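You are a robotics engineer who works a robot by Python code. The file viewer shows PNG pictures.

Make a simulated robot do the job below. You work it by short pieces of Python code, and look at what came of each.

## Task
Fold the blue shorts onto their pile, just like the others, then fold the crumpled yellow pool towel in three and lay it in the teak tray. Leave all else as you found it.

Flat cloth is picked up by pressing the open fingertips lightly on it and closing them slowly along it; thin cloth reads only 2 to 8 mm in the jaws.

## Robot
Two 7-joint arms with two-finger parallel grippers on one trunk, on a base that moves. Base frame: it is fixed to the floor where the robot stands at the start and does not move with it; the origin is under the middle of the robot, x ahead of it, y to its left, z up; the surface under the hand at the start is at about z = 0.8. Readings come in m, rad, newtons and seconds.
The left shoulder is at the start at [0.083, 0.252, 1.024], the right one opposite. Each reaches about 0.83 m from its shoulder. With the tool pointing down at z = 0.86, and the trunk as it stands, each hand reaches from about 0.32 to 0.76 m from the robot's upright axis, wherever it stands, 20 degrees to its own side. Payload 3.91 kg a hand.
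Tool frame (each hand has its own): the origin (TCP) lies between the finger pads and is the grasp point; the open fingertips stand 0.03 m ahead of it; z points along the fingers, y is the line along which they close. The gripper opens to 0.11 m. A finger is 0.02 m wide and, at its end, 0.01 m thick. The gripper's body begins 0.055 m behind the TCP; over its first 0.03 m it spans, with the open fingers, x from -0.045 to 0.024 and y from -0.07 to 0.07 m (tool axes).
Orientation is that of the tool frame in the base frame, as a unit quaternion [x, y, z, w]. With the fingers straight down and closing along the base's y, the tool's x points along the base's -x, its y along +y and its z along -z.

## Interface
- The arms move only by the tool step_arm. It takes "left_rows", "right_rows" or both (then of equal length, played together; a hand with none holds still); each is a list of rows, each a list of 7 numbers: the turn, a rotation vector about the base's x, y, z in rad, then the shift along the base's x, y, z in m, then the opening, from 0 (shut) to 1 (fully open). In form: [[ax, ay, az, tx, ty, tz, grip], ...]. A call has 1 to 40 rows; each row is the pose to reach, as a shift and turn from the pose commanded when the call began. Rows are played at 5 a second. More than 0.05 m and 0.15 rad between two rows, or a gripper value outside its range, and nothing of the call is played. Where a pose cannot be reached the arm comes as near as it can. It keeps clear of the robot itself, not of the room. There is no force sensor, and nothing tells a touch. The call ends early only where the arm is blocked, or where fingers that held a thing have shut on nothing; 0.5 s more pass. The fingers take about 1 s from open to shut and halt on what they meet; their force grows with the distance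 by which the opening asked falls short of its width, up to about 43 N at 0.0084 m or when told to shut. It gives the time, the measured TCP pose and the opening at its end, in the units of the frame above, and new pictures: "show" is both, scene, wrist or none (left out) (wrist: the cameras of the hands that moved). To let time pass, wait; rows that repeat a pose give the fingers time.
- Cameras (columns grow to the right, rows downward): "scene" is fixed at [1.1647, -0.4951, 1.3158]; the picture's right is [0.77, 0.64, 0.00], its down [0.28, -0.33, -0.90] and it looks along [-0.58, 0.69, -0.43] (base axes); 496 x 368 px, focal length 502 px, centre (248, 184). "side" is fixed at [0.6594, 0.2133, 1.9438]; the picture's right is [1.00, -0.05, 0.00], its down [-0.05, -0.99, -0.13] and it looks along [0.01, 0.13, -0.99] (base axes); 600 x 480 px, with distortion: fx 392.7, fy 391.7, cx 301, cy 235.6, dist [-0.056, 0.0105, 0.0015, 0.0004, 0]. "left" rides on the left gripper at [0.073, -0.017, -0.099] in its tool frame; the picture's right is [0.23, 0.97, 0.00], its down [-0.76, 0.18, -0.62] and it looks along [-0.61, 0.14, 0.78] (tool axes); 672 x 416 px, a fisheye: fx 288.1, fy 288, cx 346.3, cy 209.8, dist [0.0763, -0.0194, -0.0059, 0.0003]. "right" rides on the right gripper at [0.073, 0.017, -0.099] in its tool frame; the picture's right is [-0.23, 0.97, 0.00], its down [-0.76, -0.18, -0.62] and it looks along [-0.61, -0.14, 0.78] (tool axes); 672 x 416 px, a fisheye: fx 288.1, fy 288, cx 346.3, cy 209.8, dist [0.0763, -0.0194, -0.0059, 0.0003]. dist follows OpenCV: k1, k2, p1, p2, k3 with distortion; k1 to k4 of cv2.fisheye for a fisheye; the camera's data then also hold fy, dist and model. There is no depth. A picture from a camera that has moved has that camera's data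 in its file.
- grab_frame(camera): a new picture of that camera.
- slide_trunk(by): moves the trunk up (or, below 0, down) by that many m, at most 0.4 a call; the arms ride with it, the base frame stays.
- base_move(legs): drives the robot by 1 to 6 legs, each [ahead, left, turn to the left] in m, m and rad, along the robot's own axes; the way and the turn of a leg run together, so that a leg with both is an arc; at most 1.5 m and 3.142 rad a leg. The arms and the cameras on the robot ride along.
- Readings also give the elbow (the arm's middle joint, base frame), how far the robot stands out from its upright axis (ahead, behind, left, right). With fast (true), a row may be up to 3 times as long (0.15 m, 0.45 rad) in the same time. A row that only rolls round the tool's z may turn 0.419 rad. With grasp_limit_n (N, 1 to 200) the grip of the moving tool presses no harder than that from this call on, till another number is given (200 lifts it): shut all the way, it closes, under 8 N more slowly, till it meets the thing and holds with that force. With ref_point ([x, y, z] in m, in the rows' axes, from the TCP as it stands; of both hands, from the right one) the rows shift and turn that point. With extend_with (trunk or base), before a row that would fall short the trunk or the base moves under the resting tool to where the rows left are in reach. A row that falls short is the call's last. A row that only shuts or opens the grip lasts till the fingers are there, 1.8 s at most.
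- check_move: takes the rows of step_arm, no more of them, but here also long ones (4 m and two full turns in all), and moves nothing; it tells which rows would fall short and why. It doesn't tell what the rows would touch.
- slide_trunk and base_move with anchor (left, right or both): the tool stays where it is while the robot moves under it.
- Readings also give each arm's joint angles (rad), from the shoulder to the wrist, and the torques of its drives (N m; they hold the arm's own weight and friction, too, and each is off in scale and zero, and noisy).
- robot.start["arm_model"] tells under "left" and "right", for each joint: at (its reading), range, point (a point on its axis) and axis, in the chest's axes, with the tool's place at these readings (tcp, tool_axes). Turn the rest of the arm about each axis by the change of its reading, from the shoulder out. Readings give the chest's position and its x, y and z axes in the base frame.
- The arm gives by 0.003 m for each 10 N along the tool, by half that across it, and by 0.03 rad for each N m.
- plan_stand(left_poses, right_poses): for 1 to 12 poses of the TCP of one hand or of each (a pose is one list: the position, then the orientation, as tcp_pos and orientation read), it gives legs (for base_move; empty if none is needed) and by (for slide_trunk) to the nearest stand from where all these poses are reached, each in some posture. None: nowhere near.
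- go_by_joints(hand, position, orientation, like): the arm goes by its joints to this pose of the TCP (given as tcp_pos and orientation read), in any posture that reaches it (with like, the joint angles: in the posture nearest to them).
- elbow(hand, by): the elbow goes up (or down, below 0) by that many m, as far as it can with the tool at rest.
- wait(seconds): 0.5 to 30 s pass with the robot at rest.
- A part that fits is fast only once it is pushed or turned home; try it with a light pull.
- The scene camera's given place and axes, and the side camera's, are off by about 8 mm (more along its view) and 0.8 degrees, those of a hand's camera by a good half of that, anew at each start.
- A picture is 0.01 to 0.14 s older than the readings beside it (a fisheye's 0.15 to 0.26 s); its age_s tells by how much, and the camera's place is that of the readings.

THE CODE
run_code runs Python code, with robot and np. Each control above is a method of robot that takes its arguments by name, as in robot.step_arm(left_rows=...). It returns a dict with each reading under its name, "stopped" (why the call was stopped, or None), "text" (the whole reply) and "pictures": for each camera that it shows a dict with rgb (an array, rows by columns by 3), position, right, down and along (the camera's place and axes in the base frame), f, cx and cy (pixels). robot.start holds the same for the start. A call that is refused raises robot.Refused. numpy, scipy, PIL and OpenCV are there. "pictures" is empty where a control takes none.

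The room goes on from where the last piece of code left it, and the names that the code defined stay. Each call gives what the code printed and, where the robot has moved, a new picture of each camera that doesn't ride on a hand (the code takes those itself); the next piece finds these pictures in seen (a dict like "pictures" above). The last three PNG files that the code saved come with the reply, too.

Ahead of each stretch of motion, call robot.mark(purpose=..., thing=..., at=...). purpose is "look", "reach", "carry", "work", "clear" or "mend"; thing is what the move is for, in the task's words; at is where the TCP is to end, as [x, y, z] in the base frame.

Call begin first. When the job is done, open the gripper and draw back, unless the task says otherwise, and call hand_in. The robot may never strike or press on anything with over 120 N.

Request:
begin()

```text
The code runs in /workdir/runs/start0.
time: 0.0
left_tcp_pos: [0.4712, 0.2475, 0.9547]
left_orientation: [-0.005, 1.0, 0.002, 0.003]
left_grip_width: 0.1101
left_joint angles: [2.482, 0.916, -1.581, 1.965, -1.311, 1.716, -2.066]
left_joint torques: [11.49, -1.89, 7.98, -2.15, -0.05, -0.06, -0.03]
left_elbow: [0.299, 0.4978, 1.0932]
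right_tcp_pos: [0.4902, -0.1636, 1.01]
right_orientation: [0.003, 1.0, 0.001, 0.001]
right_grip_width: 0.1101
right_joint angles: [2.632, 0.644, -1.639, 1.772, -1.169, 1.7, -1.995]
right_joint torques: [14.97, -1.12, 8.1, -2.64, -0.12, -0.21, 0.37]
right_elbow: [0.339, -0.428, 1.1481]
trunk travel left (down, up): [-0.284, 0.23]
robot x, y, heading: [0.0008, 0.0016, 0.0]
stands out: [0.54, 0.32, 0.56, 0.49]
chest position: [0.0669, -0.0, 1.0354]
chest axes: [[0.8249, 0.0, -0.5653], [0.0, 1.0, 0.0], [0.5653, 0.0, 0.8249]]
at 0 s; pictures: scene, side
```

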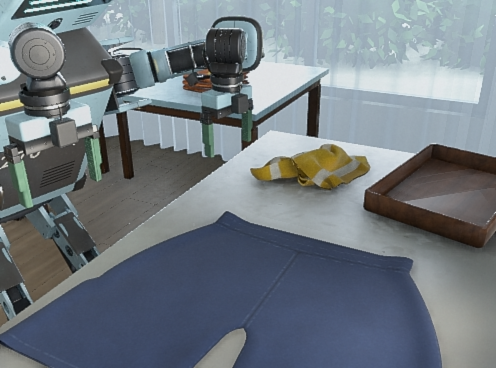

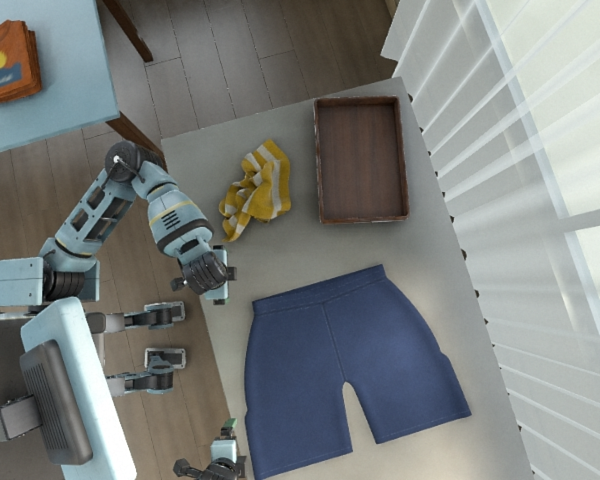

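```python
from PIL import Image
import cv2, os, json
print(os.getcwd())
print(robot.start.keys())
P={}
for c in ['scene','side','left','right']:
    r=robot.grab_frame(camera=c)
    P[c]=r['pictures'][c]
    print(c,{k:v for k,v in P[c].items() if k!='rgb'})
def save(rgb,name,s=2,crop=None):
    im=Image.fromarray(rgb)
    if crop: im=im.crop(crop)
    im=im.resize((int(im.width*s),int(im.height*s)),Image.LANCZOS); im.save(name)
save(P['side']['rgb'],'side.png',2)
save(P['left']['rgb'],'left.png',2)
save(P['right']['rgb'],'right.png',2)
print(robot.start['arm_model'])
```

```text
/workdir/runs/start0
dict_keys(['stopped', 'text', 'time', 'left_tcp_pos', 'left_orientation', 'left_grip_width', 'left_joint angles', 'left_joint torques', 'left_elbow', 'right_tcp_pos', 'right_orientation', 'right_grip_width', 'right_joint angles', 'right_joint torques', 'right_elbow', 'trunk travel left (down, up)', 'robot x, y, heading', 'stands out', 'chest position', 'chest axes', 'pictures', 'arm_model'])
scene {'position': array([ 1.1647, -0.4951,  1.3158]), 'right': array([0.7658, 0.6431, 0.    ]), 'down': array([ 0.2789, -0.3322, -0.901 ]), 'along': array([-0.5794,  0.69  , -0.4337]), 'f': 502.0, 'cx': 248.0, 'cy': 184.0, 'age_s': 0.042}
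side {'position': array([0.6594, 0.2133, 1.9438]), 'right': array([ 0.9987, -0.0509,  0.    ]), 'down': array([-0.0505, -0.9896, -0.1344]), 'along': array([ 0.0068,  0.1343, -0.9909]), 'f': 392.7, 'cx': 301.0, 'cy': 235.6, 'fy': 391.7, 'dist': array([-0.056 ,  0.0105,  0.0015,  0.0004,  0.    ]), 'model': 'radial', 'age_s': 0.043}
left {'position': array([0.3982, 0.229 , 1.0538]), 'right': array([-0.2379,  0.9713,  0.004 ]), 'down': array([0.7572, 0.1828, 0.6271]), 'along': array([ 0.6084,  0.1522, -0.7789]), 'f': 288.1, 'cx': 346.3, 'cy': 209.8, 'fy': 288.0, 'dist': array([ 0.0763, -0.0194, -0.0059,  0.0003]), 'model': 'fisheye', 'age_s': 0.22}
right {'position': array([ 0.4165, -0.1452,  1.1083]), 'right': array([0.232 , 0.9727, 0.002 ]), 'down': array([ 0.76  , -0.1826,  0.6238]), 'along': array([ 0.6072, -0.1432, -0.7815]), 'f': 288.1, 'cx': 346.3, 'cy': 209.8, 'fy': 288.0, 'dist': array([ 0.0763, -0.0194, -0.0059,  0.0003]), 'model': 'fisheye', 'age_s': 0.185}
{'left': {'at': [2.48203, 0.91665, -1.58127, 1.96472, -1.31039, 1.71601, -2.06612], 'range': [[-1.15192, 2.96706], [-0.40143, 2.56563], [-2.56563, 2.56563], [0.03491, 2.51327], [-2.86234, 2.86234], [-2.00713, 2.00713], [-3.00197, 3.00197]], 'point': [[0.02, 0.182, 0.0], [0.02, 0.252, 0.0], [0.0572, 0.3312, 0.048], [0.1589, 0.4978, 0.1786], [0.2058, 0.4276, 0.2373], [0.2713, 0.2466, 0.3184], [0.3026, 0.2469, 0.2732]], 'axis': [[0.0, -1.0, 0.0], [-0.7902, 0.0, 0.6128], [-0.3729, -0.7935, -0.4809], [0.7851, 0.0064, -0.6194], [-0.3135, 0.8665, -0.3884], [0.7183, 0.484, 0.4998], [-0.5692, -0.0043, 0.8222]], 'slides': [False, False, False, False, False, False, False], 'tcp': [0.3794, 0.2474, 0.1622], 'tool_axes': [[-0.8221, -0.0098, -0.5692], [-0.0105, 0.9999, -0.002], [0.5692, 0.0043, -0.8222]]}, 'right': {'at': [2.63126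, 0.6435, -1.63834, 1.77133, -1.16955, 1.69978, -1.99421], 'range': [[-1.15192, 2.96706], [-0.40143, 2.56563], [-2.56563, 2.56563], [0.03491, 2.51327], [-2.86234, 2.86234], [-2.00713, 2.00713], [-3.00197, 3.00197]], 'point': [[0.02, -0.182, 0.0], [0.02, -0.252, 0.0], [0.059, -0.3119, 0.0697], [0.1606, -0.4277, 0.247], [0.2004, -0.352, 0.3039], [0.256, -0.1636, 0.3751], [0.2872, -0.1636, 0.3298]], 'axis': [[0.0, -1.0, 0.0], [0.8726, 0.0, -0.4885], [0.3908, -0.6, 0.698], [-0.8508, 0.054, 0.5227], [0.2665, 0.9016, 0.3406], [-0.7492, 0.4161, -0.5153], [0.567, 0.0009, -0.8237]], 'slides': [False, False, False, False, False, False, False], 'tcp': [0.3638, -0.1635, 0.2186], 'tool_axes': [[-0.8237, 0.0057, -0.567], [0.0042, 1.0, 0.004], [0.567, 0.0009, -0.8237]]}}
at 0 s; pictures: side.png, left.png, right.png
```

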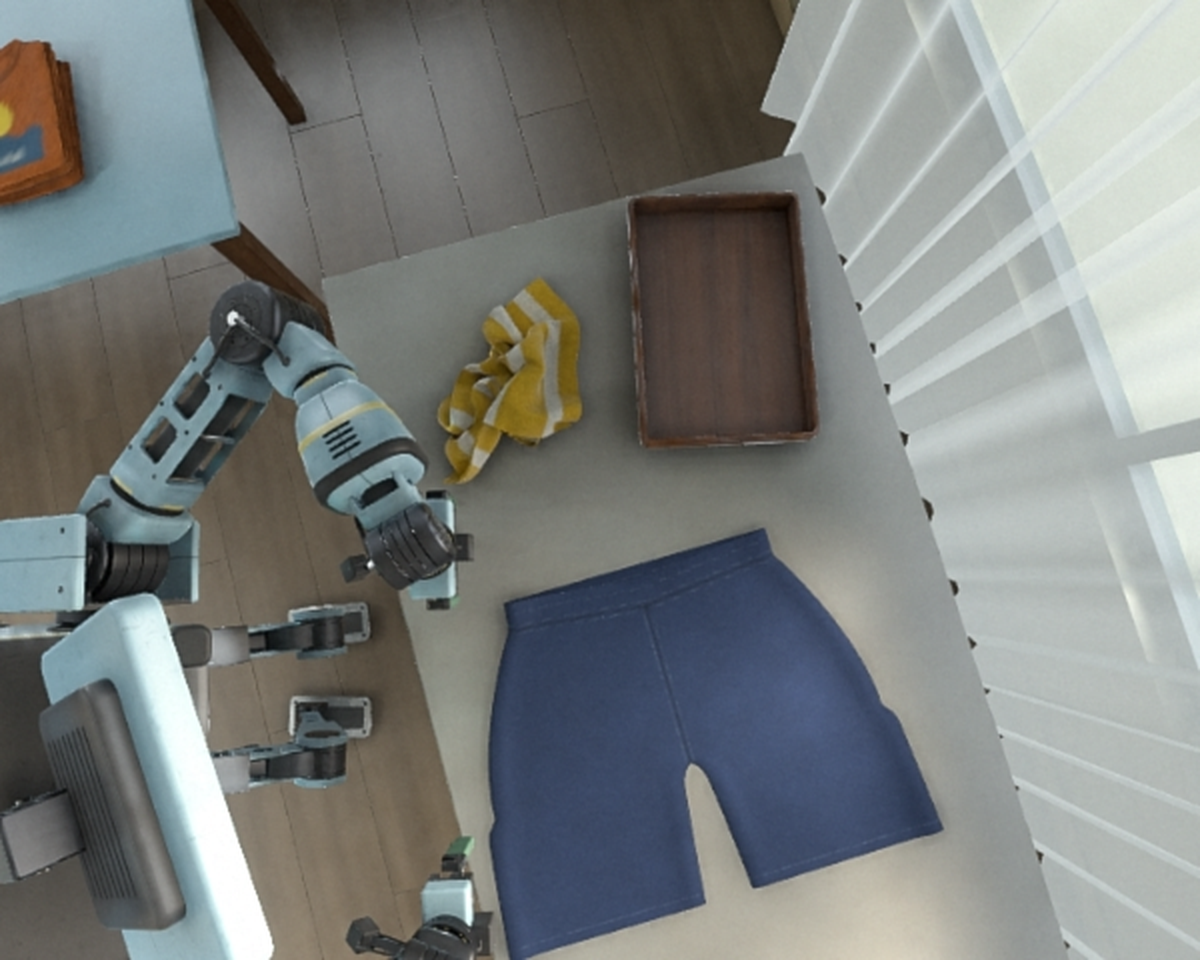

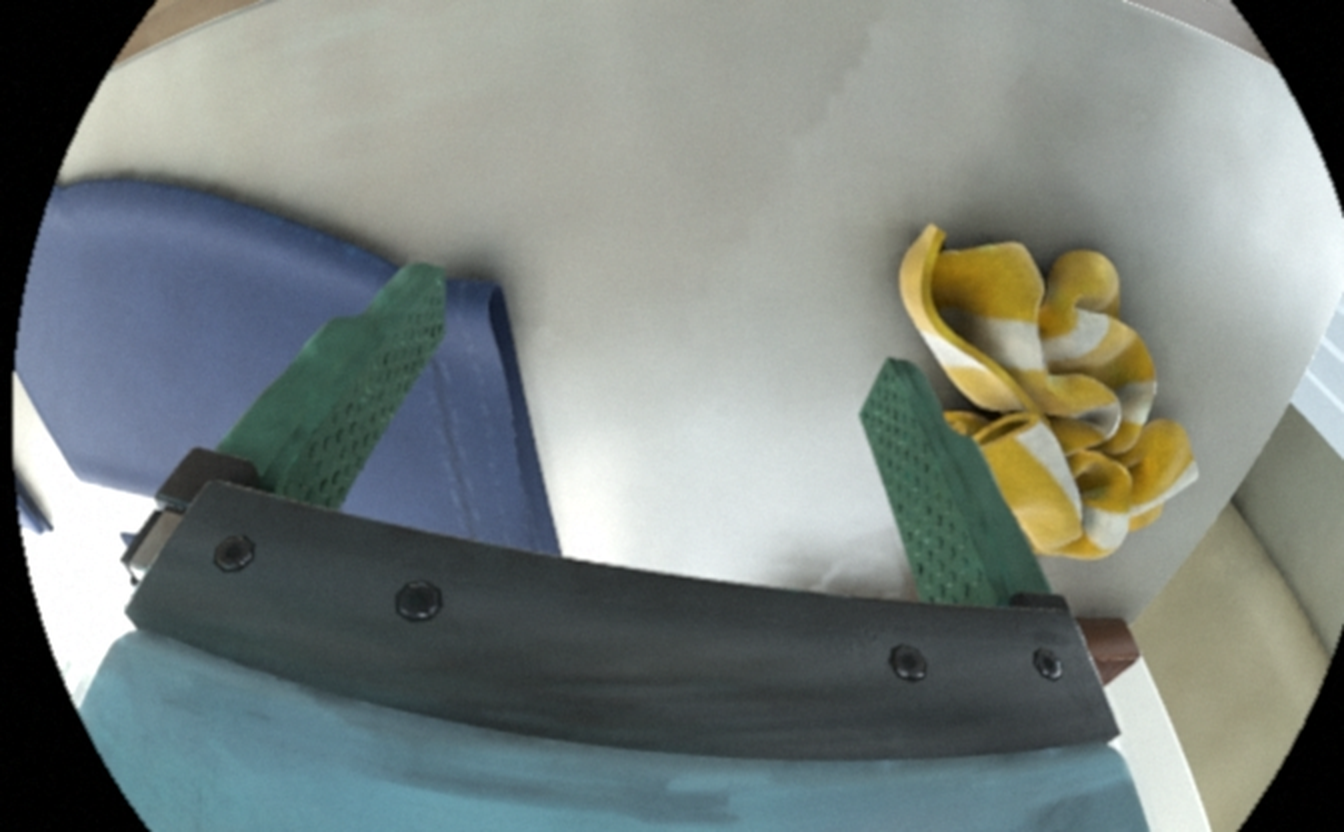

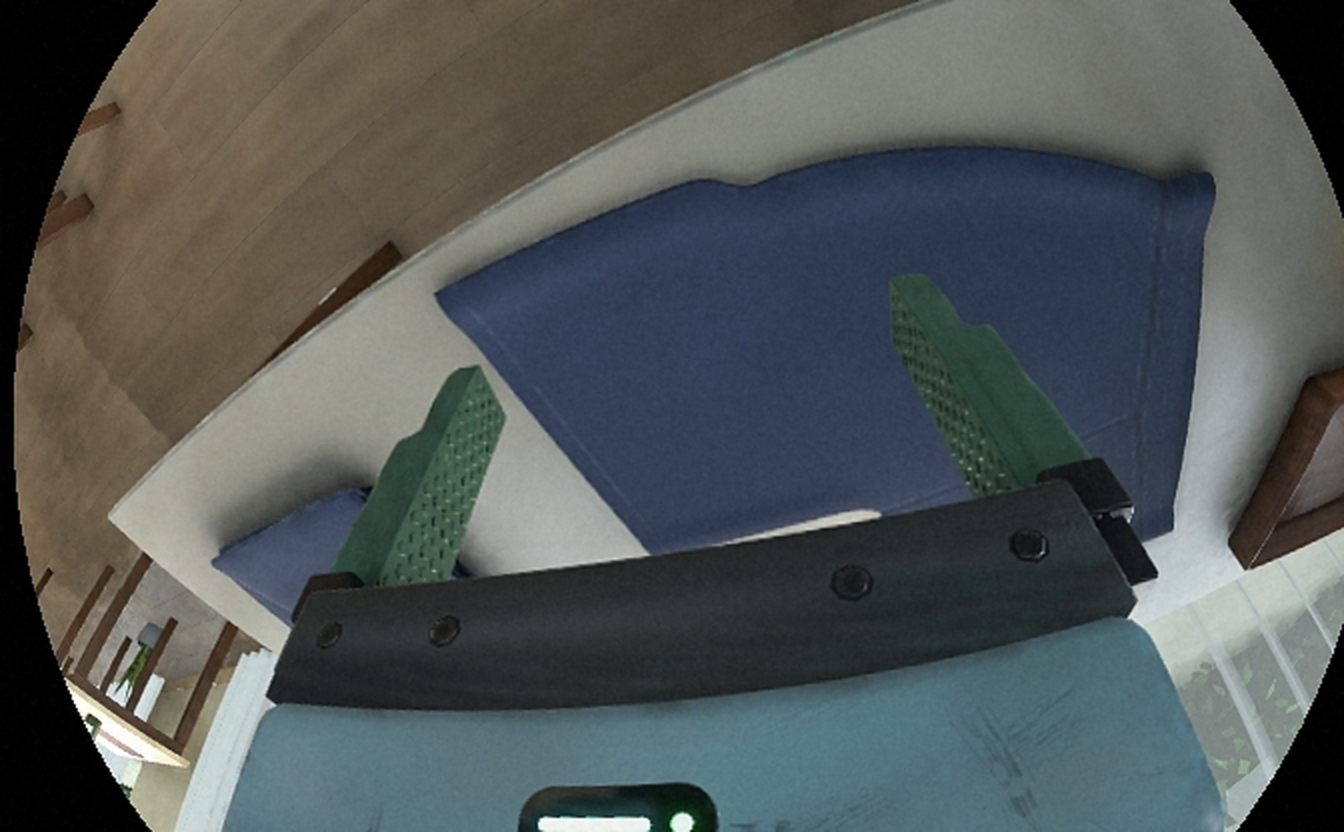

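```python
from scipy.spatial.transform import Rotation as Rot
def proj(cam,X):
    X=np.asarray(X,float); sh=X.shape[:-1]; X=X.reshape(-1,3)
    d=X-cam['position']
    x=d@cam['right']; y=d@cam['down']; z=d@cam['along']
    f=cam['f']; fy=cam.get('fy',f); m=cam.get('model')
    if m=='fisheye':
        r=np.hypot(x,y); th=np.arctan2(r,z); k=cam['dist']
        td=th*(1+k[0]*th**2+k[1]*th**4+k[2]*th**6+k[3]*th**8)
        s=td/np.maximum(r,1e-9); u=x*s; v=y*s
        bad=th>1.45
    else:
        u=x/z; v=y/z; bad=z<=0.01
        if m=='radial':
            k1,k2,p1,p2,k3=cam['dist']; r2=u*u+v*v
            g=1+k1*r2+k2*r2**2+k3*r2**3
            u,v=u*g+2*p1*u*v+p2*(r2+2*u*u), v*g+p1*(r2+2*v*v)+2*p2*u*v
    uv=np.stack([f*u+cam['cx'],fy*v+cam['cy']],-1); uv[bad]=-1000
    return uv.reshape(sh+(2,))
def ray(cam,u,v):
    f=cam['f']; fy=cam.get('fy',f); m=cam.get('model')
    K=np.array([[f,0,cam['cx']],[0,fy,cam['cy']],[0,0,1]])
    if m=='fisheye':
        a=(u-cam['cx'])/f; b=(v-cam['cy'])/fy; td=np.hypot(a,b); th=td; k=cam['dist']
        for _ in range(30):
            g=th*(1+k[0]*th**2+k[1]*th**4+k[2]*th**6+k[3]*th**8)-td
            dg=1+3*k[0]*th**2+5*k[1]*th**4+7*k[2]*th**6+9*k[3]*th**8
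            th-=g/dg
        s=np.sin(th)/max(td,1e-9); d=np.array([a*s,b*s,np.cos(th)])
    elif m=='radial':
        p=cv2.undistortPoints(np.array([[[u,v]]],float),K,np.array(cam['dist']))[0,0]; d=np.array([p[0],p[1],1])
    else: d=np.array([(u-cam['cx'])/f,(v-cam['cy'])/fy,1])
    w=d[0]*cam['right']+d[1]*cam['down']+d[2]*cam['along']
    return w/np.linalg.norm(w)
def onz(cam,u,v,z):
    d=ray(cam,u,v); t=(z-cam['position'][2])/d[2]; return cam['position']+t*d
def tri(*obs):
    A=np.zeros((3,3)); b=np.zeros(3); L=[]
    for cam,u,v in obs:
        d=ray(cam,u,v); M=np.eye(3)-np.outer(d,d); A+=M; b+=M@cam['position']; L.append((M,cam['position']))
    X=np.linalg.solve(A,b)
    return X,[round(float(np.linalg.norm(M@(X-p))),4) for M,p in L]
def ortho(cam,z,xr=(0.3,1.3),yr=(-0.9,0.9),res=0.0015,name=None,grid=0.1):
    # picture: up = +x, left = +y (as the robot sees)
    xs=np.arange(xr[1],xr[0],-res); ys=np.arange(yr[1],yr[0],-res)
    Y,X=np.meshgrid(ys,xs)
    uv=proj(cam,np.stack([X,Y,np.full_like(X,z)],-1)).astype(np.float32)
    im=cv2.remap(cam['rgb'],uv[...,0],uv[...,1],cv2.INTER_CUBIC)
    raw=im.copy()
    if grid:
        ov=im.copy()
        for x in np.arange(np.ceil(xr[0]/grid)*grid,xr[1],grid):
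            r=int(round((xr[1]-x)/res)); cv2.line(ov,(0,r),(im.shape[1],r),(255,0,0),1)
        for y in np.arange(np.ceil(yr[0]/grid)*grid,yr[1],grid):
            c=int(round((yr[1]-y)/res)); cv2.line(ov,(c,0),(c,im.shape[0]),(255,0,0),1)
        im=cv2.addWeighted(im,0.7,ov,0.3,0)
        for x in np.arange(np.ceil(xr[0]/grid)*grid,xr[1],grid):
            r=int(round((xr[1]-x)/res)); cv2.putText(im,'%.2f'%x,(2,r-2),0,0.4,(255,0,0),1)
        for y in np.arange(np.ceil(yr[0]/grid)*grid,yr[1],grid):
            c=int(round((yr[1]-y)/res)); cv2.putText(im,'%.2f'%y,(c+2,12),0,0.4,(255,0,0),1)
    if name: Image.fromarray(im).save(name)
    return raw
np.set_printoptions(precision=4,suppress=True)
# triangulate the shorts' corners
print(tri((P['scene'],226,211),(P['side'],252.5,302),(P['right'],606,87),(P['left'],250,142)))
print(tri((P['scene'],413,260),(P['side'],382,264.5)))
print(tri((P['scene'],243,328),(P['side'],346.5,381.5),(P['right'],440,257)))
print('table corner',tri((P['scene'],271,130),(P['side'],161.5,139)))
ortho(P['side'],0.8,name='o1.png'); ortho(P['right'],0.8,name='o2.png'); save(P['scene']['rgb'],'scene.png',2.5)
```

```text
(array([0.5297, 0.176 , 0.8081]), [0.0087, 0.0126, 0.0078, 0.0078])
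(array([0.9028, 0.2731, 0.7992]), [0.0041, 0.0041])
(array([ 0.7828, -0.0622,  0.7996]), [0.0068, 0.0121, 0.0139])
table corner (array([0.2504, 0.7008, 0.7816]), [0.0039, 0.0039])
at 0 s; pictures: o1.png, o2.png, scene.png
```

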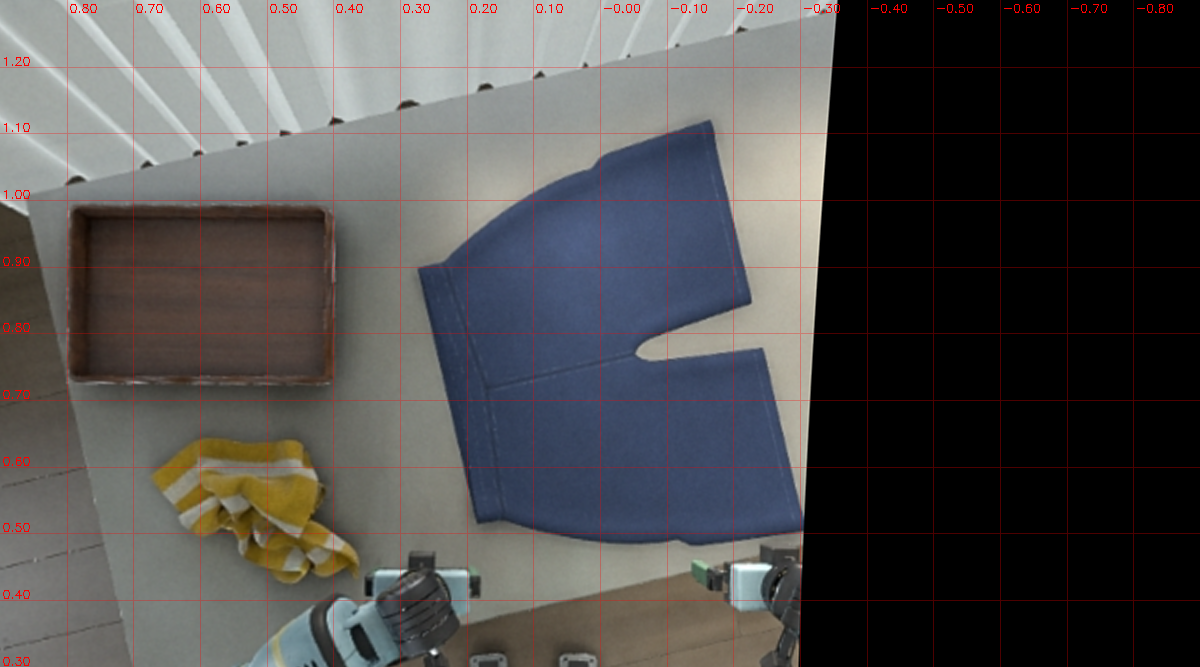

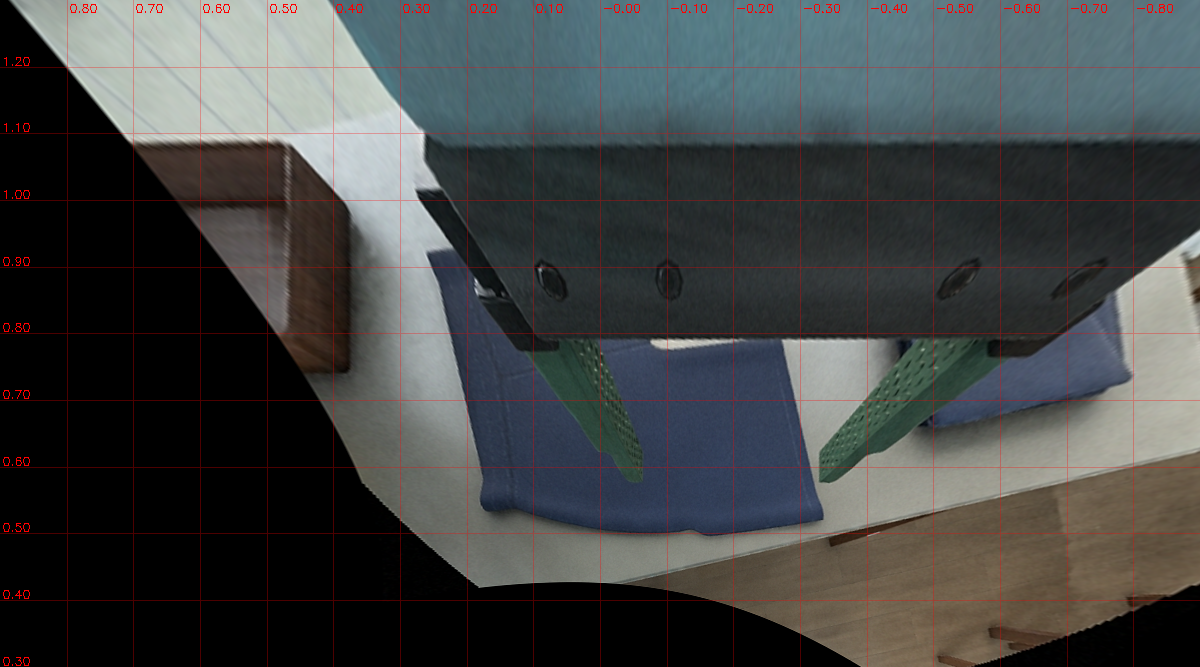

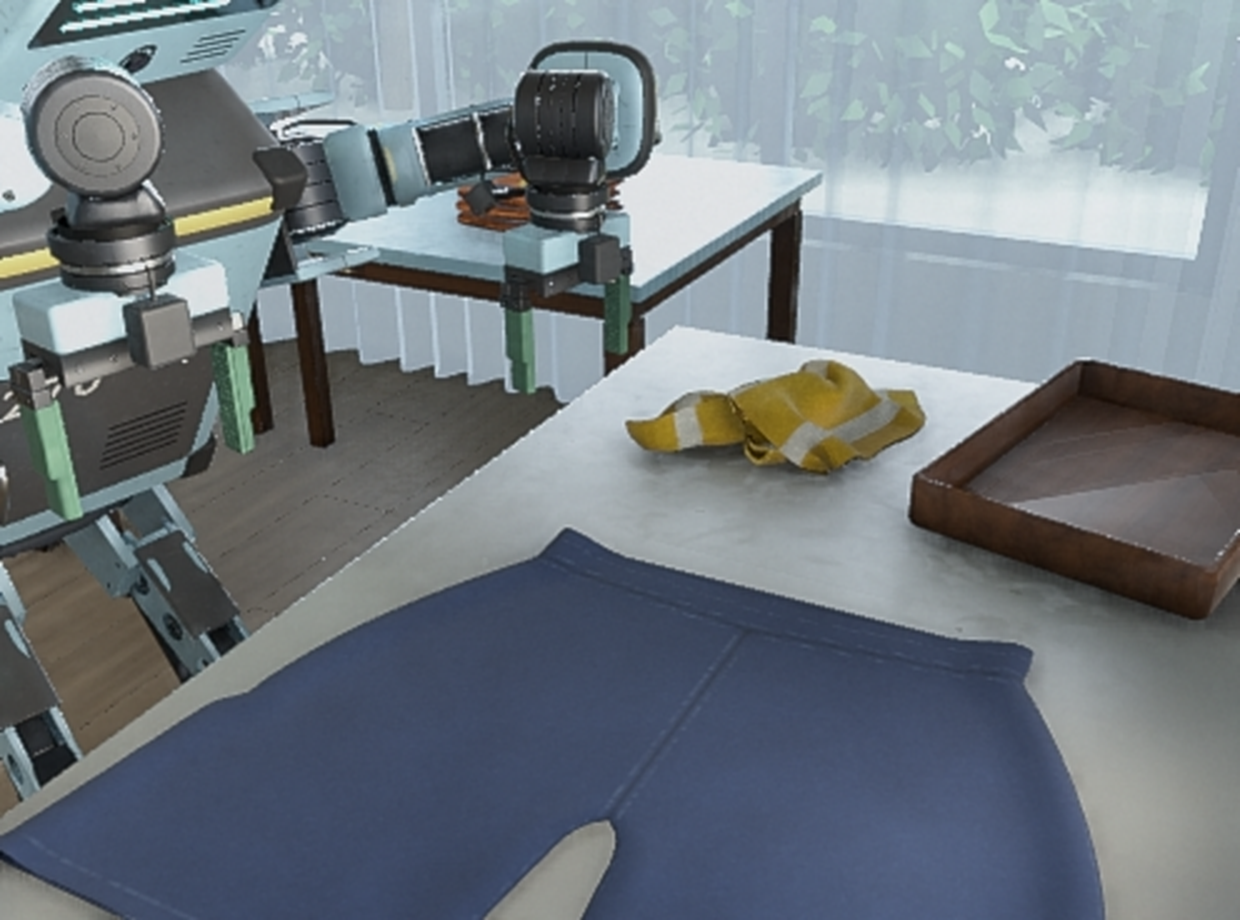

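```python
S=P['side']
for nm,uv in dict(tl=(161.5,139),edge1=(200,298),edge2=(228,410),farl=(401,77),far2=(531,478)).items(): print(nm,onz(S,*uv,0.795))
R_=P['right']
for nm,uv in dict(e1=(470,0),e2=(300,74),e3=(200,131),corner=(54.5,258),pile1=(106,281),pile2=(182,244)).items(): print(nm,onz(R_,*uv,0.795))
for nm,uv in dict(wn=(252.5,302),wf=(382,264.5),hn=(255.5,480),hni=(352.5,451.5),hfi=(376.5,443.5),hf=(471.5,414.5),cr=(346.5,381.5)).items(): print(nm,onz(S,*uv,0.80))
def Rtool(yaw=0,pitch=0,roll=0):
    # down tool, closing along y; roll about own z, then pitch forward (fingers toward +x), then yaw about base z (degrees)
    R0=np.array([[-1,0,0],[0,1,0],[0,0,-1.]])
    return Rot.from_euler('z',yaw,degrees=True)*Rot.from_euler('y',-pitch,degrees=True)*Rot.from_euler('z',roll,degrees=True)*Rot.from_matrix(R0)
print(Rtool(0,30).as_matrix())
for pit in (0,20,35,45):
    q=list(Rtool(13,pit).as_quat())
    try:
        r=robot.plan_stand(left_poses=[[0.885,0.25,0.83]+q,[0.54,0.16,0.83]+list(Rtool(13,0).as_quat())],right_poses=[[1.09,-0.15,0.83]+q,[0.53,-0.28,0.83]+list(Rtool(13,0).as_quat())])
        print(pit,r['text'])
    except Exception as e: print(pit,e)
```

```text
tl [0.252 0.693 0.795]
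edge1 [0.365 0.201 0.795]
edge2 [ 0.4367 -0.1161  0.795 ]
farl [1.0097 0.8612 0.795 ]
far2 [ 1.2783 -0.3519  0.795 ]
e1 [ 0.4258 -0.0186  0.795 ]
e2 [ 0.469  -0.2076  0.795 ]
e3 [ 0.4972 -0.3488  0.795 ]
corner [ 0.6398 -0.9414  0.795 ]
pile1 [ 0.7363 -0.8011  0.795 ]
pile2 [ 0.6671 -0.4923  0.795 ]
wn [0.5179 0.1823 0.8   ]
wf [0.8988 0.2712 0.8   ]
hn [ 0.5069 -0.3063  0.8   ]
hni [ 0.779  -0.2438  0.8   ]
hfi [ 0.8471 -0.2263  0.8   ]
hf [ 1.1213 -0.1652  0.8   ]
cr [ 0.774  -0.0533  0.8   ]
[[-0.866  0.     0.5  ]
 [ 0.     1.     0.   ]
 [-0.5    0.    -0.866]]
0 legs: None
by: None
20 legs: None
by: None
35 legs: [[0.3, 0.225, 0.0], [0.0, 0.0, 0.262]]
by: 0.1
45 legs: [[0.3, 0.225, 0.0], [0.0, 0.0, 0.262]]
by: 0.1
at 0 s; pictures: scene, side
```

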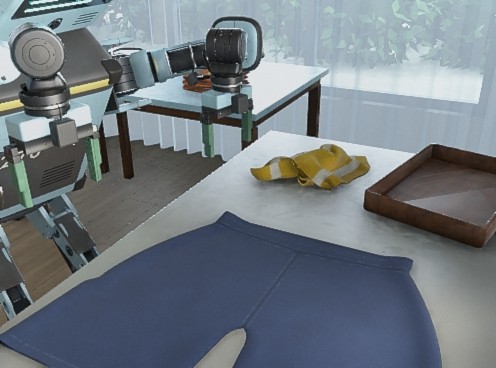

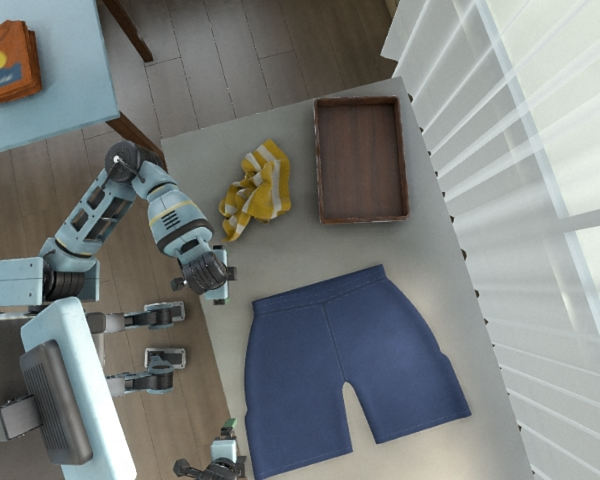

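```python
from scipy.optimize import least_squares
TH=np.radians(13.0); U=np.array([np.cos(TH),np.sin(TH),0]); V=np.array([-np.sin(TH),np.cos(TH),0]); Z=np.array([0,0,1.])
def W(u,v,z): return u*U+v*V+z*Z
def T(p): p=np.asarray(p,float); return np.stack([p@U,p@V,p[...,2]],-1)
AM=robot.start['arm_model']
def fk(hand,q):
    m=AM[hand]; R=np.eye(3); t=np.zeros(3); pts=[]
    for i in range(7):
        a=np.array(m['axis'][i]); a=a/np.linalg.norm(a); p=np.array(m['point'][i])
        pts.append(R@p+t)
        Ri=Rot.from_rotvec(a*(q[i]-m['at'][i])).as_matrix()
        t=R@(p-Ri@p)+t; R=R@Ri
    return R@np.array(m['tcp'])+t, R@np.array(m['tool_axes']).T, np.array(pts)
st=robot.start
Cp=np.array(st['chest position']); Ca=np.array(st['chest axes']).T
for h in ('left','right'):
    p,R,pts=fk(h,st[h+'_joint angles']); print(Cp+Ca@p, st[h+'_tcp_pos'], Rot.from_matrix(Ca@R).as_quat()); print(Cp+pts@Ca.T)
def ik(hand,pos,R,Cp,Ca,q0=None):
    m=AM[hand]; lo,hi=np.array(m['range']).T
    q0=np.array(m['at']) if q0 is None else np.array(q0)
    pc=Ca.T@(np.array(pos)-Cp); Rc=Ca.T@R.as_matrix()
    def f(q):
        p,Rm,_=fk(hand,q)
        return np.r_[(p-pc)*10,Rot.from_matrix(Rm@Rc.T).as_rotvec()*2,(q-q0)*0.01]
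    s=least_squares(f,np.clip(q0,lo+0.04,hi-0.04),bounds=(lo+0.03,hi-0.03))
    return s.x,np.linalg.norm(s.fun[:3])/10,np.linalg.norm(s.fun[3:6])/2
for pit in (0,20,30,45,60):
    best=None
    for x in np.arange(0.6,1.0,0.01):
        q,e,er=ik('right',[x,-0.23,0.83],Rtool(0,pit),Cp,Ca)
        if e<0.002 and er<0.01: best=(round(x,2),q.round(2))
    print(pit,best)
for nm,uv in dict(wn=(252.5,302),wf=(382,264.5),hn=(255.5,480),hni=(352.5,451.5),hfi=(376.5,443.5),hf=(471.5,414.5),cr=(346.5,381.5),tl=(161.5,139),farl=(401,77)).items(): print(nm,T(onz(S,*uv,0.80)))
```

```text
[0.4716 0.2472 0.9548] [0.4712, 0.2475, 0.9547] [-0.0045  1.      0.0023  0.0027]
[[0.0834 0.182  1.0241]
 [0.0834 0.252  1.0241]
 [0.1413 0.3312 1.0427]
 [0.2991 0.4977 1.093 ]
 [0.3709 0.4274 1.1149]
 [0.4706 0.2463 1.1447]
 [0.4709 0.2466 1.0898]]
[ 0.4904 -0.1637  1.0101] [0.4902, -0.1636, 1.01] [0.0025 1.     0.0002 0.0009]
[[ 0.0834 -0.182   1.0241]
 [ 0.0834 -0.252   1.0241]
 [ 0.1549 -0.3119  1.0596]
 [ 0.3388 -0.4278  1.1485]
 [ 0.4038 -0.3521  1.1729]
 [ 0.49   -0.1637  1.2001]
 [ 0.4901 -0.1638  1.1451]]
0 (np.float64(0.72), array([ 2.21,  0.18, -1.8 ,  0.46, -1.36,  1.51, -2.87]))
20 (np.float64(0.79), array([ 2.18,  0.1 , -1.81,  0.29, -1.4 ,  1.17, -2.95]))
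30 (np.float64(0.82), array([ 2.16,  0.09, -1.82,  0.26, -1.43,  0.98, -2.94]))
45 (np.float64(0.86), array([ 2.1 ,  0.06, -1.85,  0.2 , -1.46,  0.67, -2.93]))
60 (np.float64(0.88), array([ 2.09,  0.13, -2.  ,  0.37, -1.75,  0.35, -2.5 ]))
wn [0.5457 0.0612 0.8   ]
wf [0.9368 0.0621 0.8   ]
hn [ 0.425  -0.4125  0.8   ]
hni [ 0.7042 -0.4128  0.8   ]
hfi [ 0.7745 -0.411   0.8   ]
hf [ 1.0554 -0.4132  0.8   ]
cr [ 0.7422 -0.226   0.8   ]
tl [0.4027 0.6161 0.8   ]
farl [1.1754 0.6096 0.8   ]
at 0 s; pictures: none, as the robot has not moved
```

```python
last=robot.start
def base_to(u,v,head=13.0,**kw):
    global last
    x,y,h=last['robot x, y, heading']; tgt=W(u,v,0); dth=np.radians(head)-h
    d=tgt[:2]-np.array([x,y]); a=-(h+dth/2); c,s=np.cos(a),np.sin(a)
    k=1 if abs(dth)<1e-6 else (dth/2)/np.sin(dth/2)
    leg=[float(k*(c*d[0]-s*d[1])),float(k*(s*d[0]+c*d[1])),float(dth)]
    print('leg',leg)
    last=robot.base_move(legs=[leg],**kw); return last
robot.mark(purpose='reach',thing='blue shorts',at=[float(a) for a in W(0.69,-0.34,1.01)])
r=base_to(0.205,-0.175)
print(r['text'])
def grab(*cs):
    out={}
    for c in cs: out[c]=robot.grab_frame(camera=c)['pictures'][c]
    return out
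P1=grab('left','right')
save(P1['right']['rgb'],'right.png',2); save(P1['left']['rgb'],'left.png',2)
```

```text
leg [0.22299482959047973, -0.1524944606950681, 0.22689280275926285]
time: 2.3
left_tcp_pos: [0.6427, 0.2257, 0.9548]
left_orientation: [-0.121, 0.993, 0.003, 0.002]
left_grip_width: 0.1101
left_joint angles: [2.482, 0.916, -1.581, 1.965, -1.311, 1.716, -2.066]
left_joint torques: [11.65, -2.13, 8.64, -2.13, 0.05, -0.01, -0.04]
left_elbow: [0.417, 0.4299, 1.093]
right_tcp_pos: [0.756, -0.1695, 1.01]
right_orientation: [-0.113, 0.994, 0.001, 0.001]
right_grip_width: 0.1101
right_joint angles: [2.632, 0.644, -1.639, 1.772, -1.169, 1.7, -1.995]
right_joint torques: [15.04, -0.8, 7.91, -2.63, -0.19, -0.16, 0.34]
right_elbow: [0.669, -0.4621, 1.1481]
trunk travel left (down, up): [-0.284, 0.23]
robot x, y, heading: [0.2409, -0.1225, 0.24]
stands out: [0.54, 0.32, 0.56, 0.49]
chest position: [0.3059, -0.1088, 1.0355]
chest axes: [[0.8024, 0.1907, -0.5655], [-0.2311, 0.9729, 0.0001], [0.5502, 0.1306, 0.8247]]
at 2 s; pictures: scene, side, right.png, left.png
```

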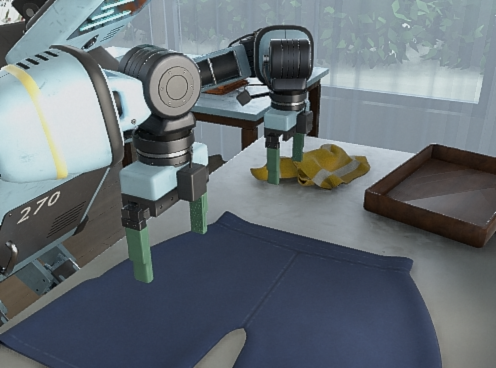

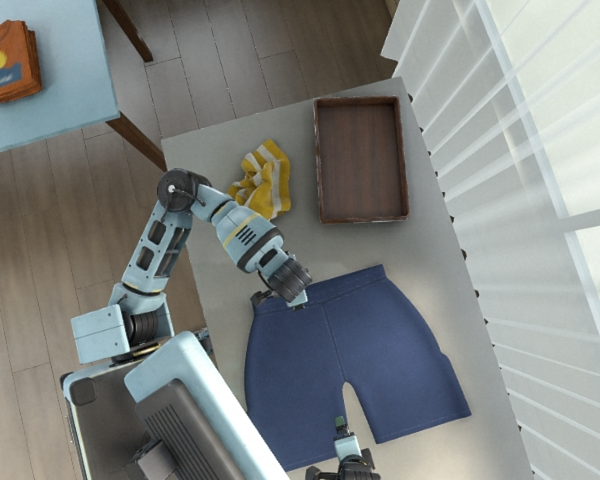

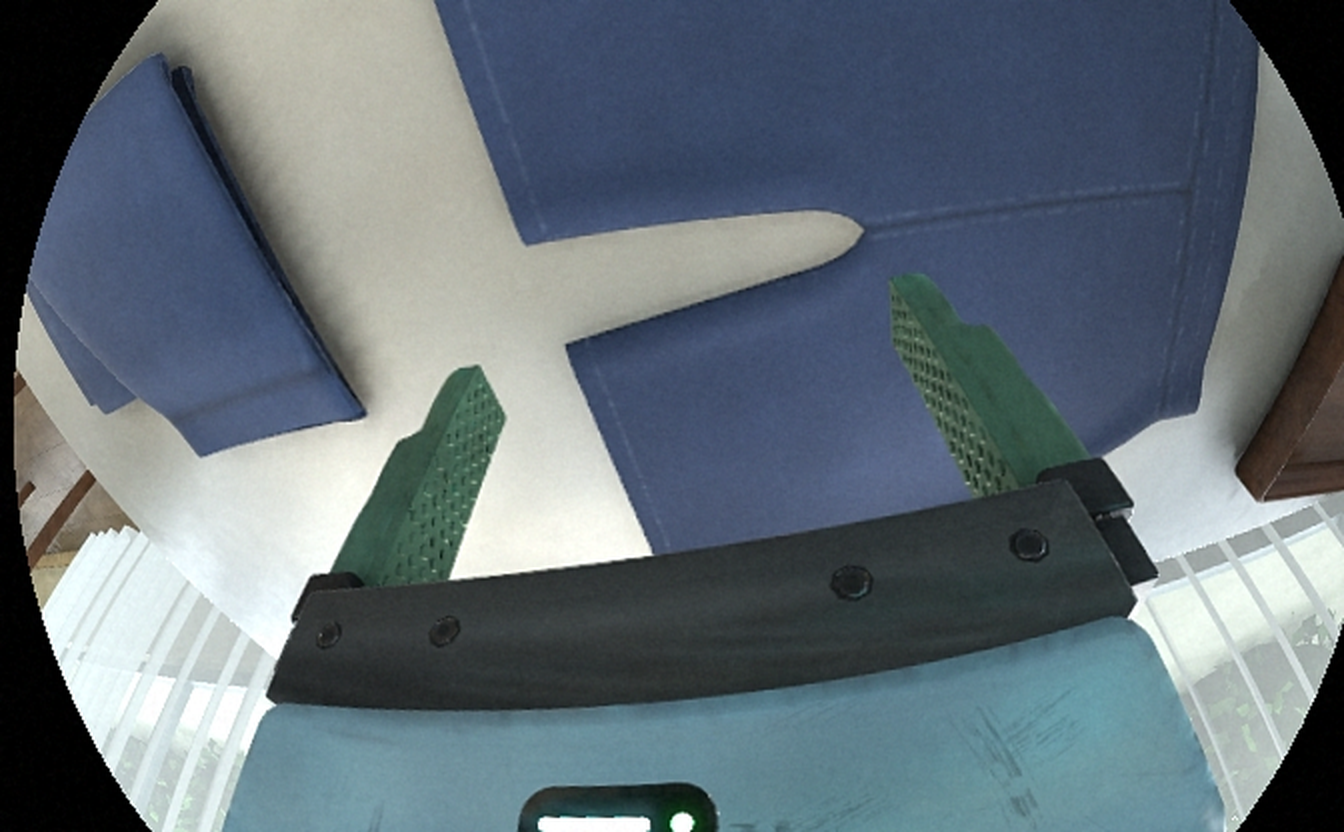

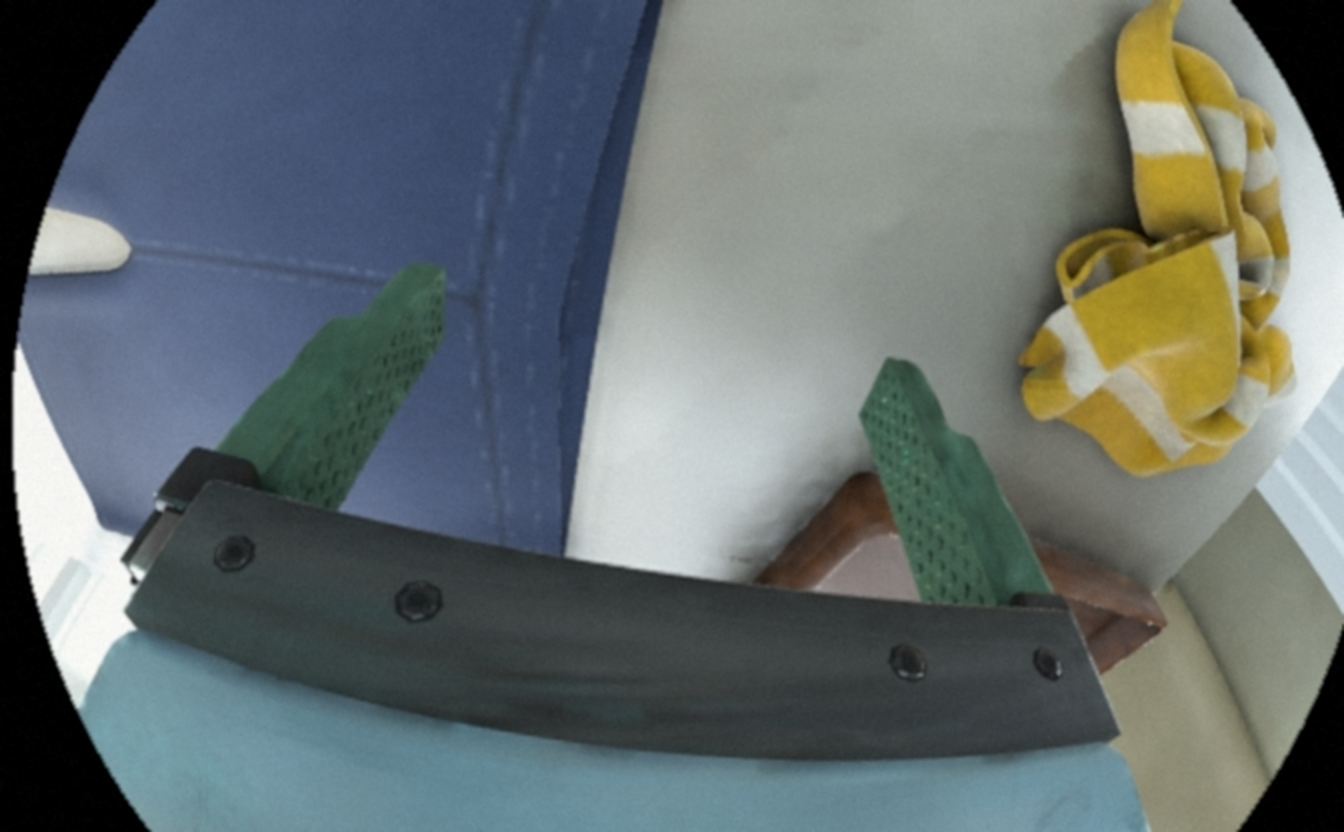

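```python
def orthoT(cam,z,ur=(0.35,1.2),vr=(-1.1,0.7),res=0.0015,name=None,grid=0.1,gain=1.0,marks=()):
    us=np.arange(ur[1],ur[0],-res); vs=np.arange(vr[1],vr[0],-res)
    Vv,Uu=np.meshgrid(vs,us)
    X=Uu[...,None]*U+Vv[...,None]*V+z*Z
    uv=proj(cam,X).astype(np.float32)
    im=cv2.remap(cam['rgb'],uv[...,0],uv[...,1],cv2.INTER_CUBIC)
    raw=im.copy()
    if gain!=1: im=np.clip(255*(im/255.)**(1/gain),0,255).astype(np.uint8)
    if grid:
        ov=im.copy()
        xs=np.arange(np.ceil(ur[0]/grid-1e-6)*grid,ur[1],grid); ys=np.arange(np.ceil(vr[0]/grid-1e-6)*grid,vr[1],grid)
        for x in xs:
            r=int(round((ur[1]-x)/res)); cv2.line(ov,(0,r),(im.shape[1],r),(255,0,0),1)
        for y in ys:
            c=int(round((vr[1]-y)/res)); cv2.line(ov,(c,0),(c,im.shape[0]),(255,0,0),1)
        im=cv2.addWeighted(im,0.72,ov,0.28,0)
        for x in xs:
            r=int(round((ur[1]-x)/res)); cv2.putText(im,'%.2f'%x,(2,r-2),0,0.4,(255,0,0),1)
        for y in ys:
            c=int(round((vr[1]-y)/res)); cv2.putText(im,'%.2f'%y,(c+2,12),0,0.4,(255,0,0),1)
    for m in marks: cv2.circle(im,(int((vr[1]-m[1])/res),int((ur[1]-m[0])/res)),4,(0,255,0),1)
    if name: Image.fromarray(im).save(name)
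    return im
orthoT(P1['right'],0.81,ur=(0.4,1.1),vr=(-1.05,-0.3),res=0.0008,name='o1.png',gain=1.3)
im=P1['right']['rgb']; g=np.clip(255*(im/255.)**(1/1.6),0,255).astype(np.uint8)
save(g,'c1.png',5,(0,10,210,250))
g=np.clip(255*(P['right']['rgb']/255.)**(1/1.6),0,255).astype(np.uint8)
save(g,'c2.png',7,(90,220,250,320))
print(T(tri((P1['right'],81,27),(P['right'],182,244))[0]))
print('hem inner near',tri((P1['right'],263,122),(S,352.5,451.5)))
print('crotch',tri((P1['right'],432,115),(P1['left'],66,124),(P['right'],441,257.5)))
print('waist far',tri((P1['right'],599,206),(P['right'],587,265)))
```

```text
[ 0.5248 -0.5966  0.8226]
hem inner near (array([ 0.7792, -0.2417,  0.8343]), [0.0113, 0.0113])
crotch (array([ 0.7888, -0.0728,  0.8018]), [0.0009, 0.0009, 0.0011])
waist far (array([0.9116, 0.2552, 0.8081]), [0.0009, 0.0009])
at 2 s; pictures: o1.png, c1.png, c2.png
```

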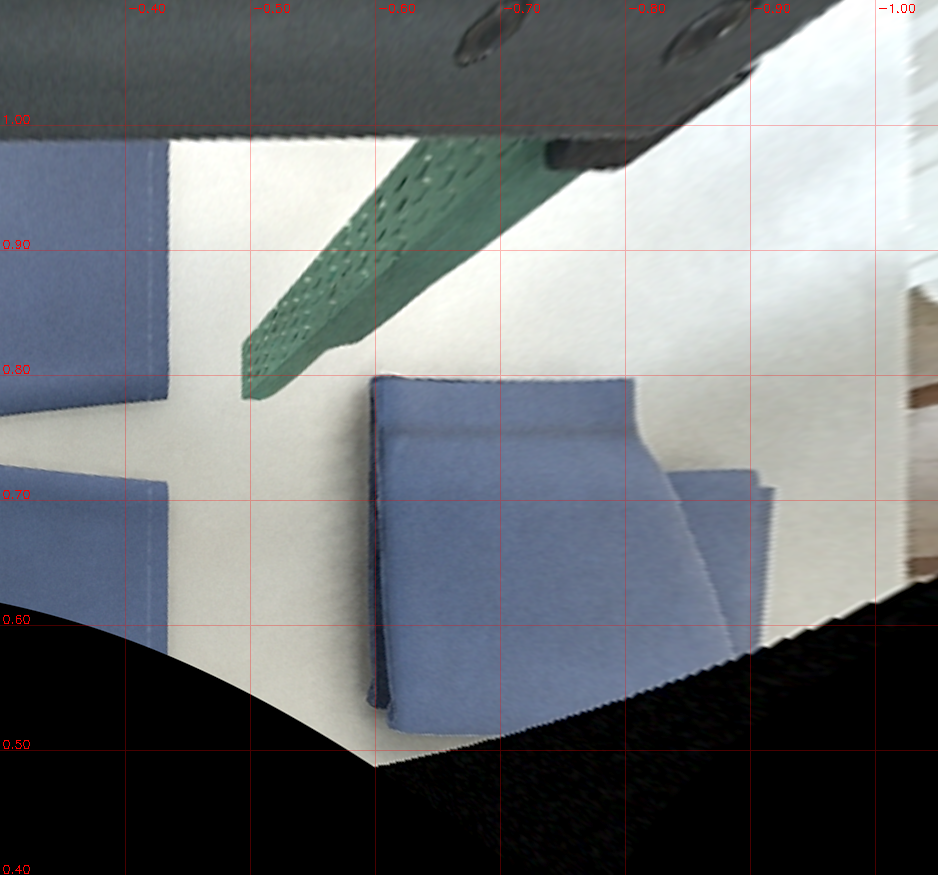

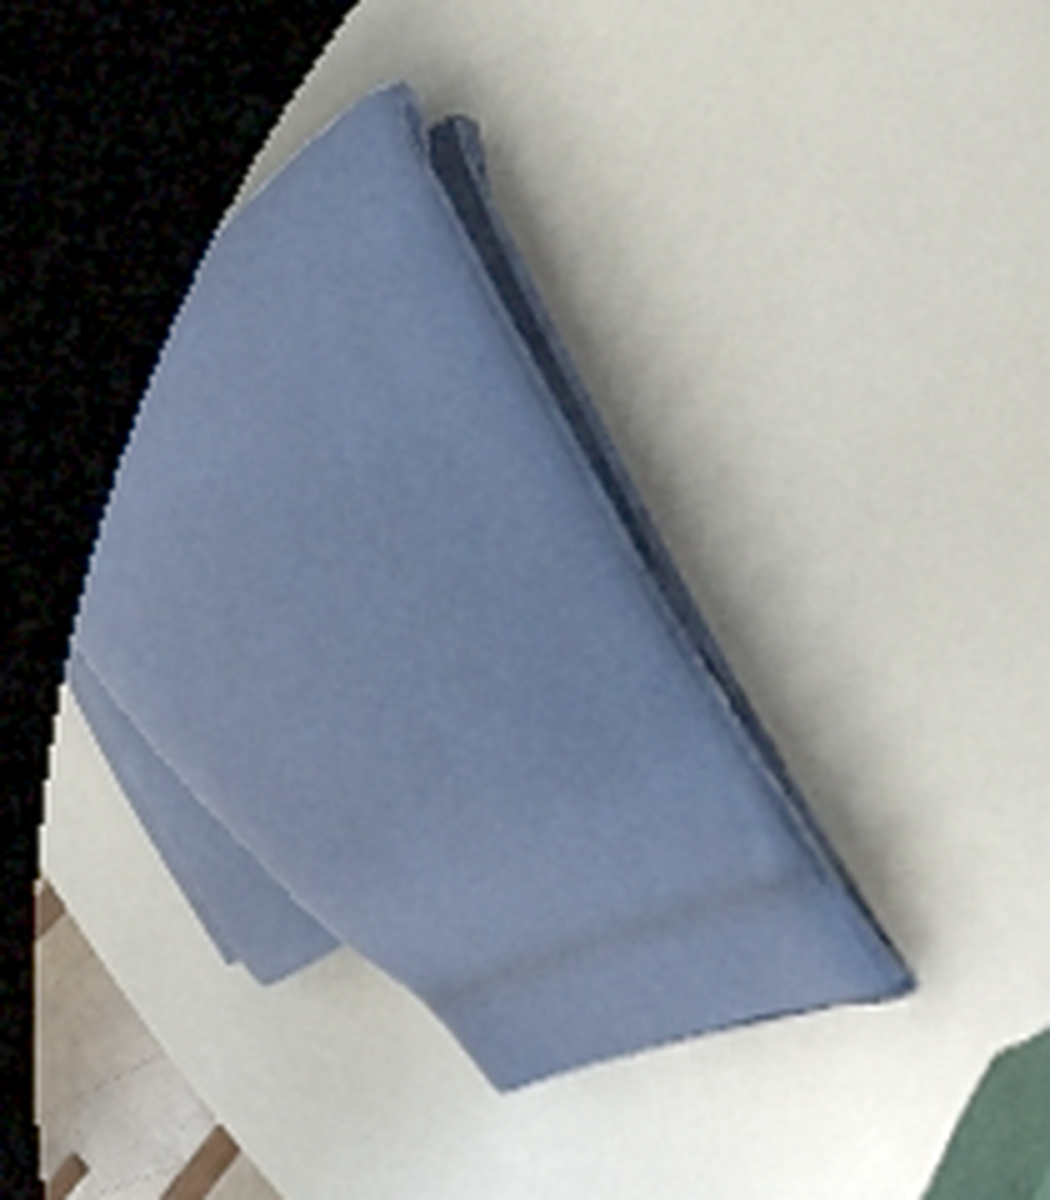

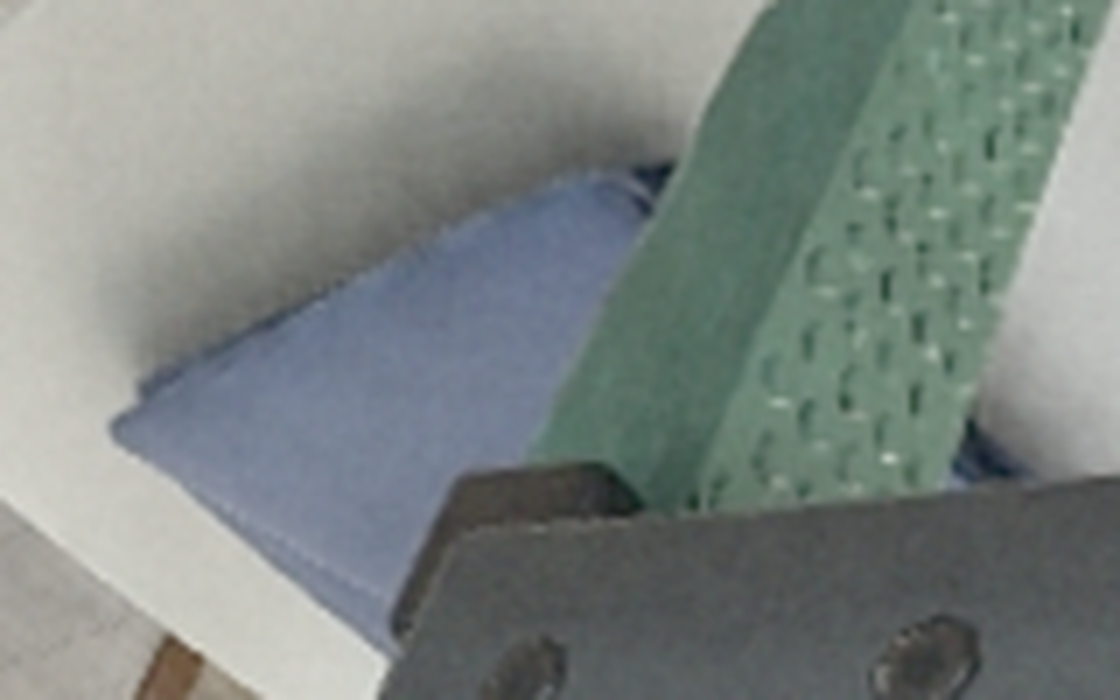

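```python
def zoom(cam,pts,name,r=14,s=10,gain=1.3):
    tiles=[]
    for (u,v) in pts:
        u=int(round(u)); v=int(round(v))
        im=cv2.copyMakeBorder(cam['rgb'],r,r+1,r,r+1,cv2.BORDER_CONSTANT)[v:v+2*r+1,u:u+2*r+1]
        im=np.clip(255*(im/255.)**(1/gain),0,255).astype(np.uint8)
        im=cv2.resize(im,None,fx=s,fy=s,interpolation=cv2.INTER_CUBIC)
        c=r*s+s//2; cv2.drawMarker(im,(c,c),(255,0,0),0,10,1); cv2.putText(im,'%d,%d'%(u,v),(2,12),0,0.45,(255,0,0),1)
        tiles.append(im)
    return tiles
def sheet(tiles,name,n=4):
    while len(tiles)%n: tiles.append(np.zeros_like(tiles[0]))
    Image.fromarray(np.vstack([np.hstack(tiles[i:i+n]) for i in range(0,len(tiles),n)])).save(name)
t=zoom(P['right'],[(218,147),(606,87),(587,265),(441,257)],None)+zoom(P1['right'],[(263,122),(283,172),(432,115),(599,206)],None)+zoom(P['left'],[(250,142),(39,240)],None)+zoom(P1['left'],[(66,124),(50,262)],None)
sheet(t,'c1.png')
t=zoom(S,[(252,302),(382,264),(352,451),(376,443),(471,414),(346,381),(161,139),(401,77)],None)+zoom(P['scene'],[(226,211),(413,260),(243,328),(271,130)],None)
sheet(t,'c2.png')
SC1=seen['scene'] if 'scene' in seen else None
P1.update(grab('scene','side'))
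a=Image.fromarray(P['scene']['rgb']).crop((0,60,160,330)).resize((640,1080),Image.LANCZOS); b=Image.fromarray(P1['scene']['rgb']).crop((0,60,160,330)).resize((640,1080),Image.LANCZOS)
Image.fromarray(np.clip(255*(np.hstack([a,b])/255.)**(1/1.5),0,255).astype(np.uint8)).save('c3.png')
for uu in (0.93,0.96,0.99,1.02,1.04):
  for pit in (0,15):
    q=list(Rtool(13,pit).as_quat())
    r=robot.plan_stand(right_poses=[list(W(uu,-0.39,0.826))+q]); print(uu,pit,r['text'].replace('\n',' '))
```

```text
0.93 0 legs: [[0.075, 0.0, 0.0], [0.0, 0.0, 0.262]] by: 0.0
0.93 15 legs: [[0.075, 0.0, 0.0]] by: 0.0
0.96 0 legs: [[0.075, 0.0, 0.0], [0.0, 0.0, 0.524]] by: 0.1
0.96 15 legs: [[0.075, 0.0, 0.0], [0.0, 0.0, 0.262]] by: 0.0
0.99 0 legs: [[0.075, 0.0, 0.0], [0.0, 0.0, 0.524]] by: 0.1
0.99 15 legs: [[0.075, 0.0, 0.0], [0.0, 0.0, 0.262]] by: 0.0
1.02 0 legs: [[0.075, 0.0, 0.0], [0.0, 0.0, 0.524]] by: 0.1
1.02 15 legs: [[0.075, 0.0, 0.0], [0.0, 0.0, 0.524]] by: 0.1
1.04 0 legs: [[0.075, 0.0, 0.0], [0.0, 0.0, 0.524]] by: 0.1
1.04 15 legs: [[0.075, 0.0, 0.0], [0.0, 0.0, 0.524]] by: 0.1
at 2 s; pictures: scene, side, c1.png, c2.png, c3.png
```

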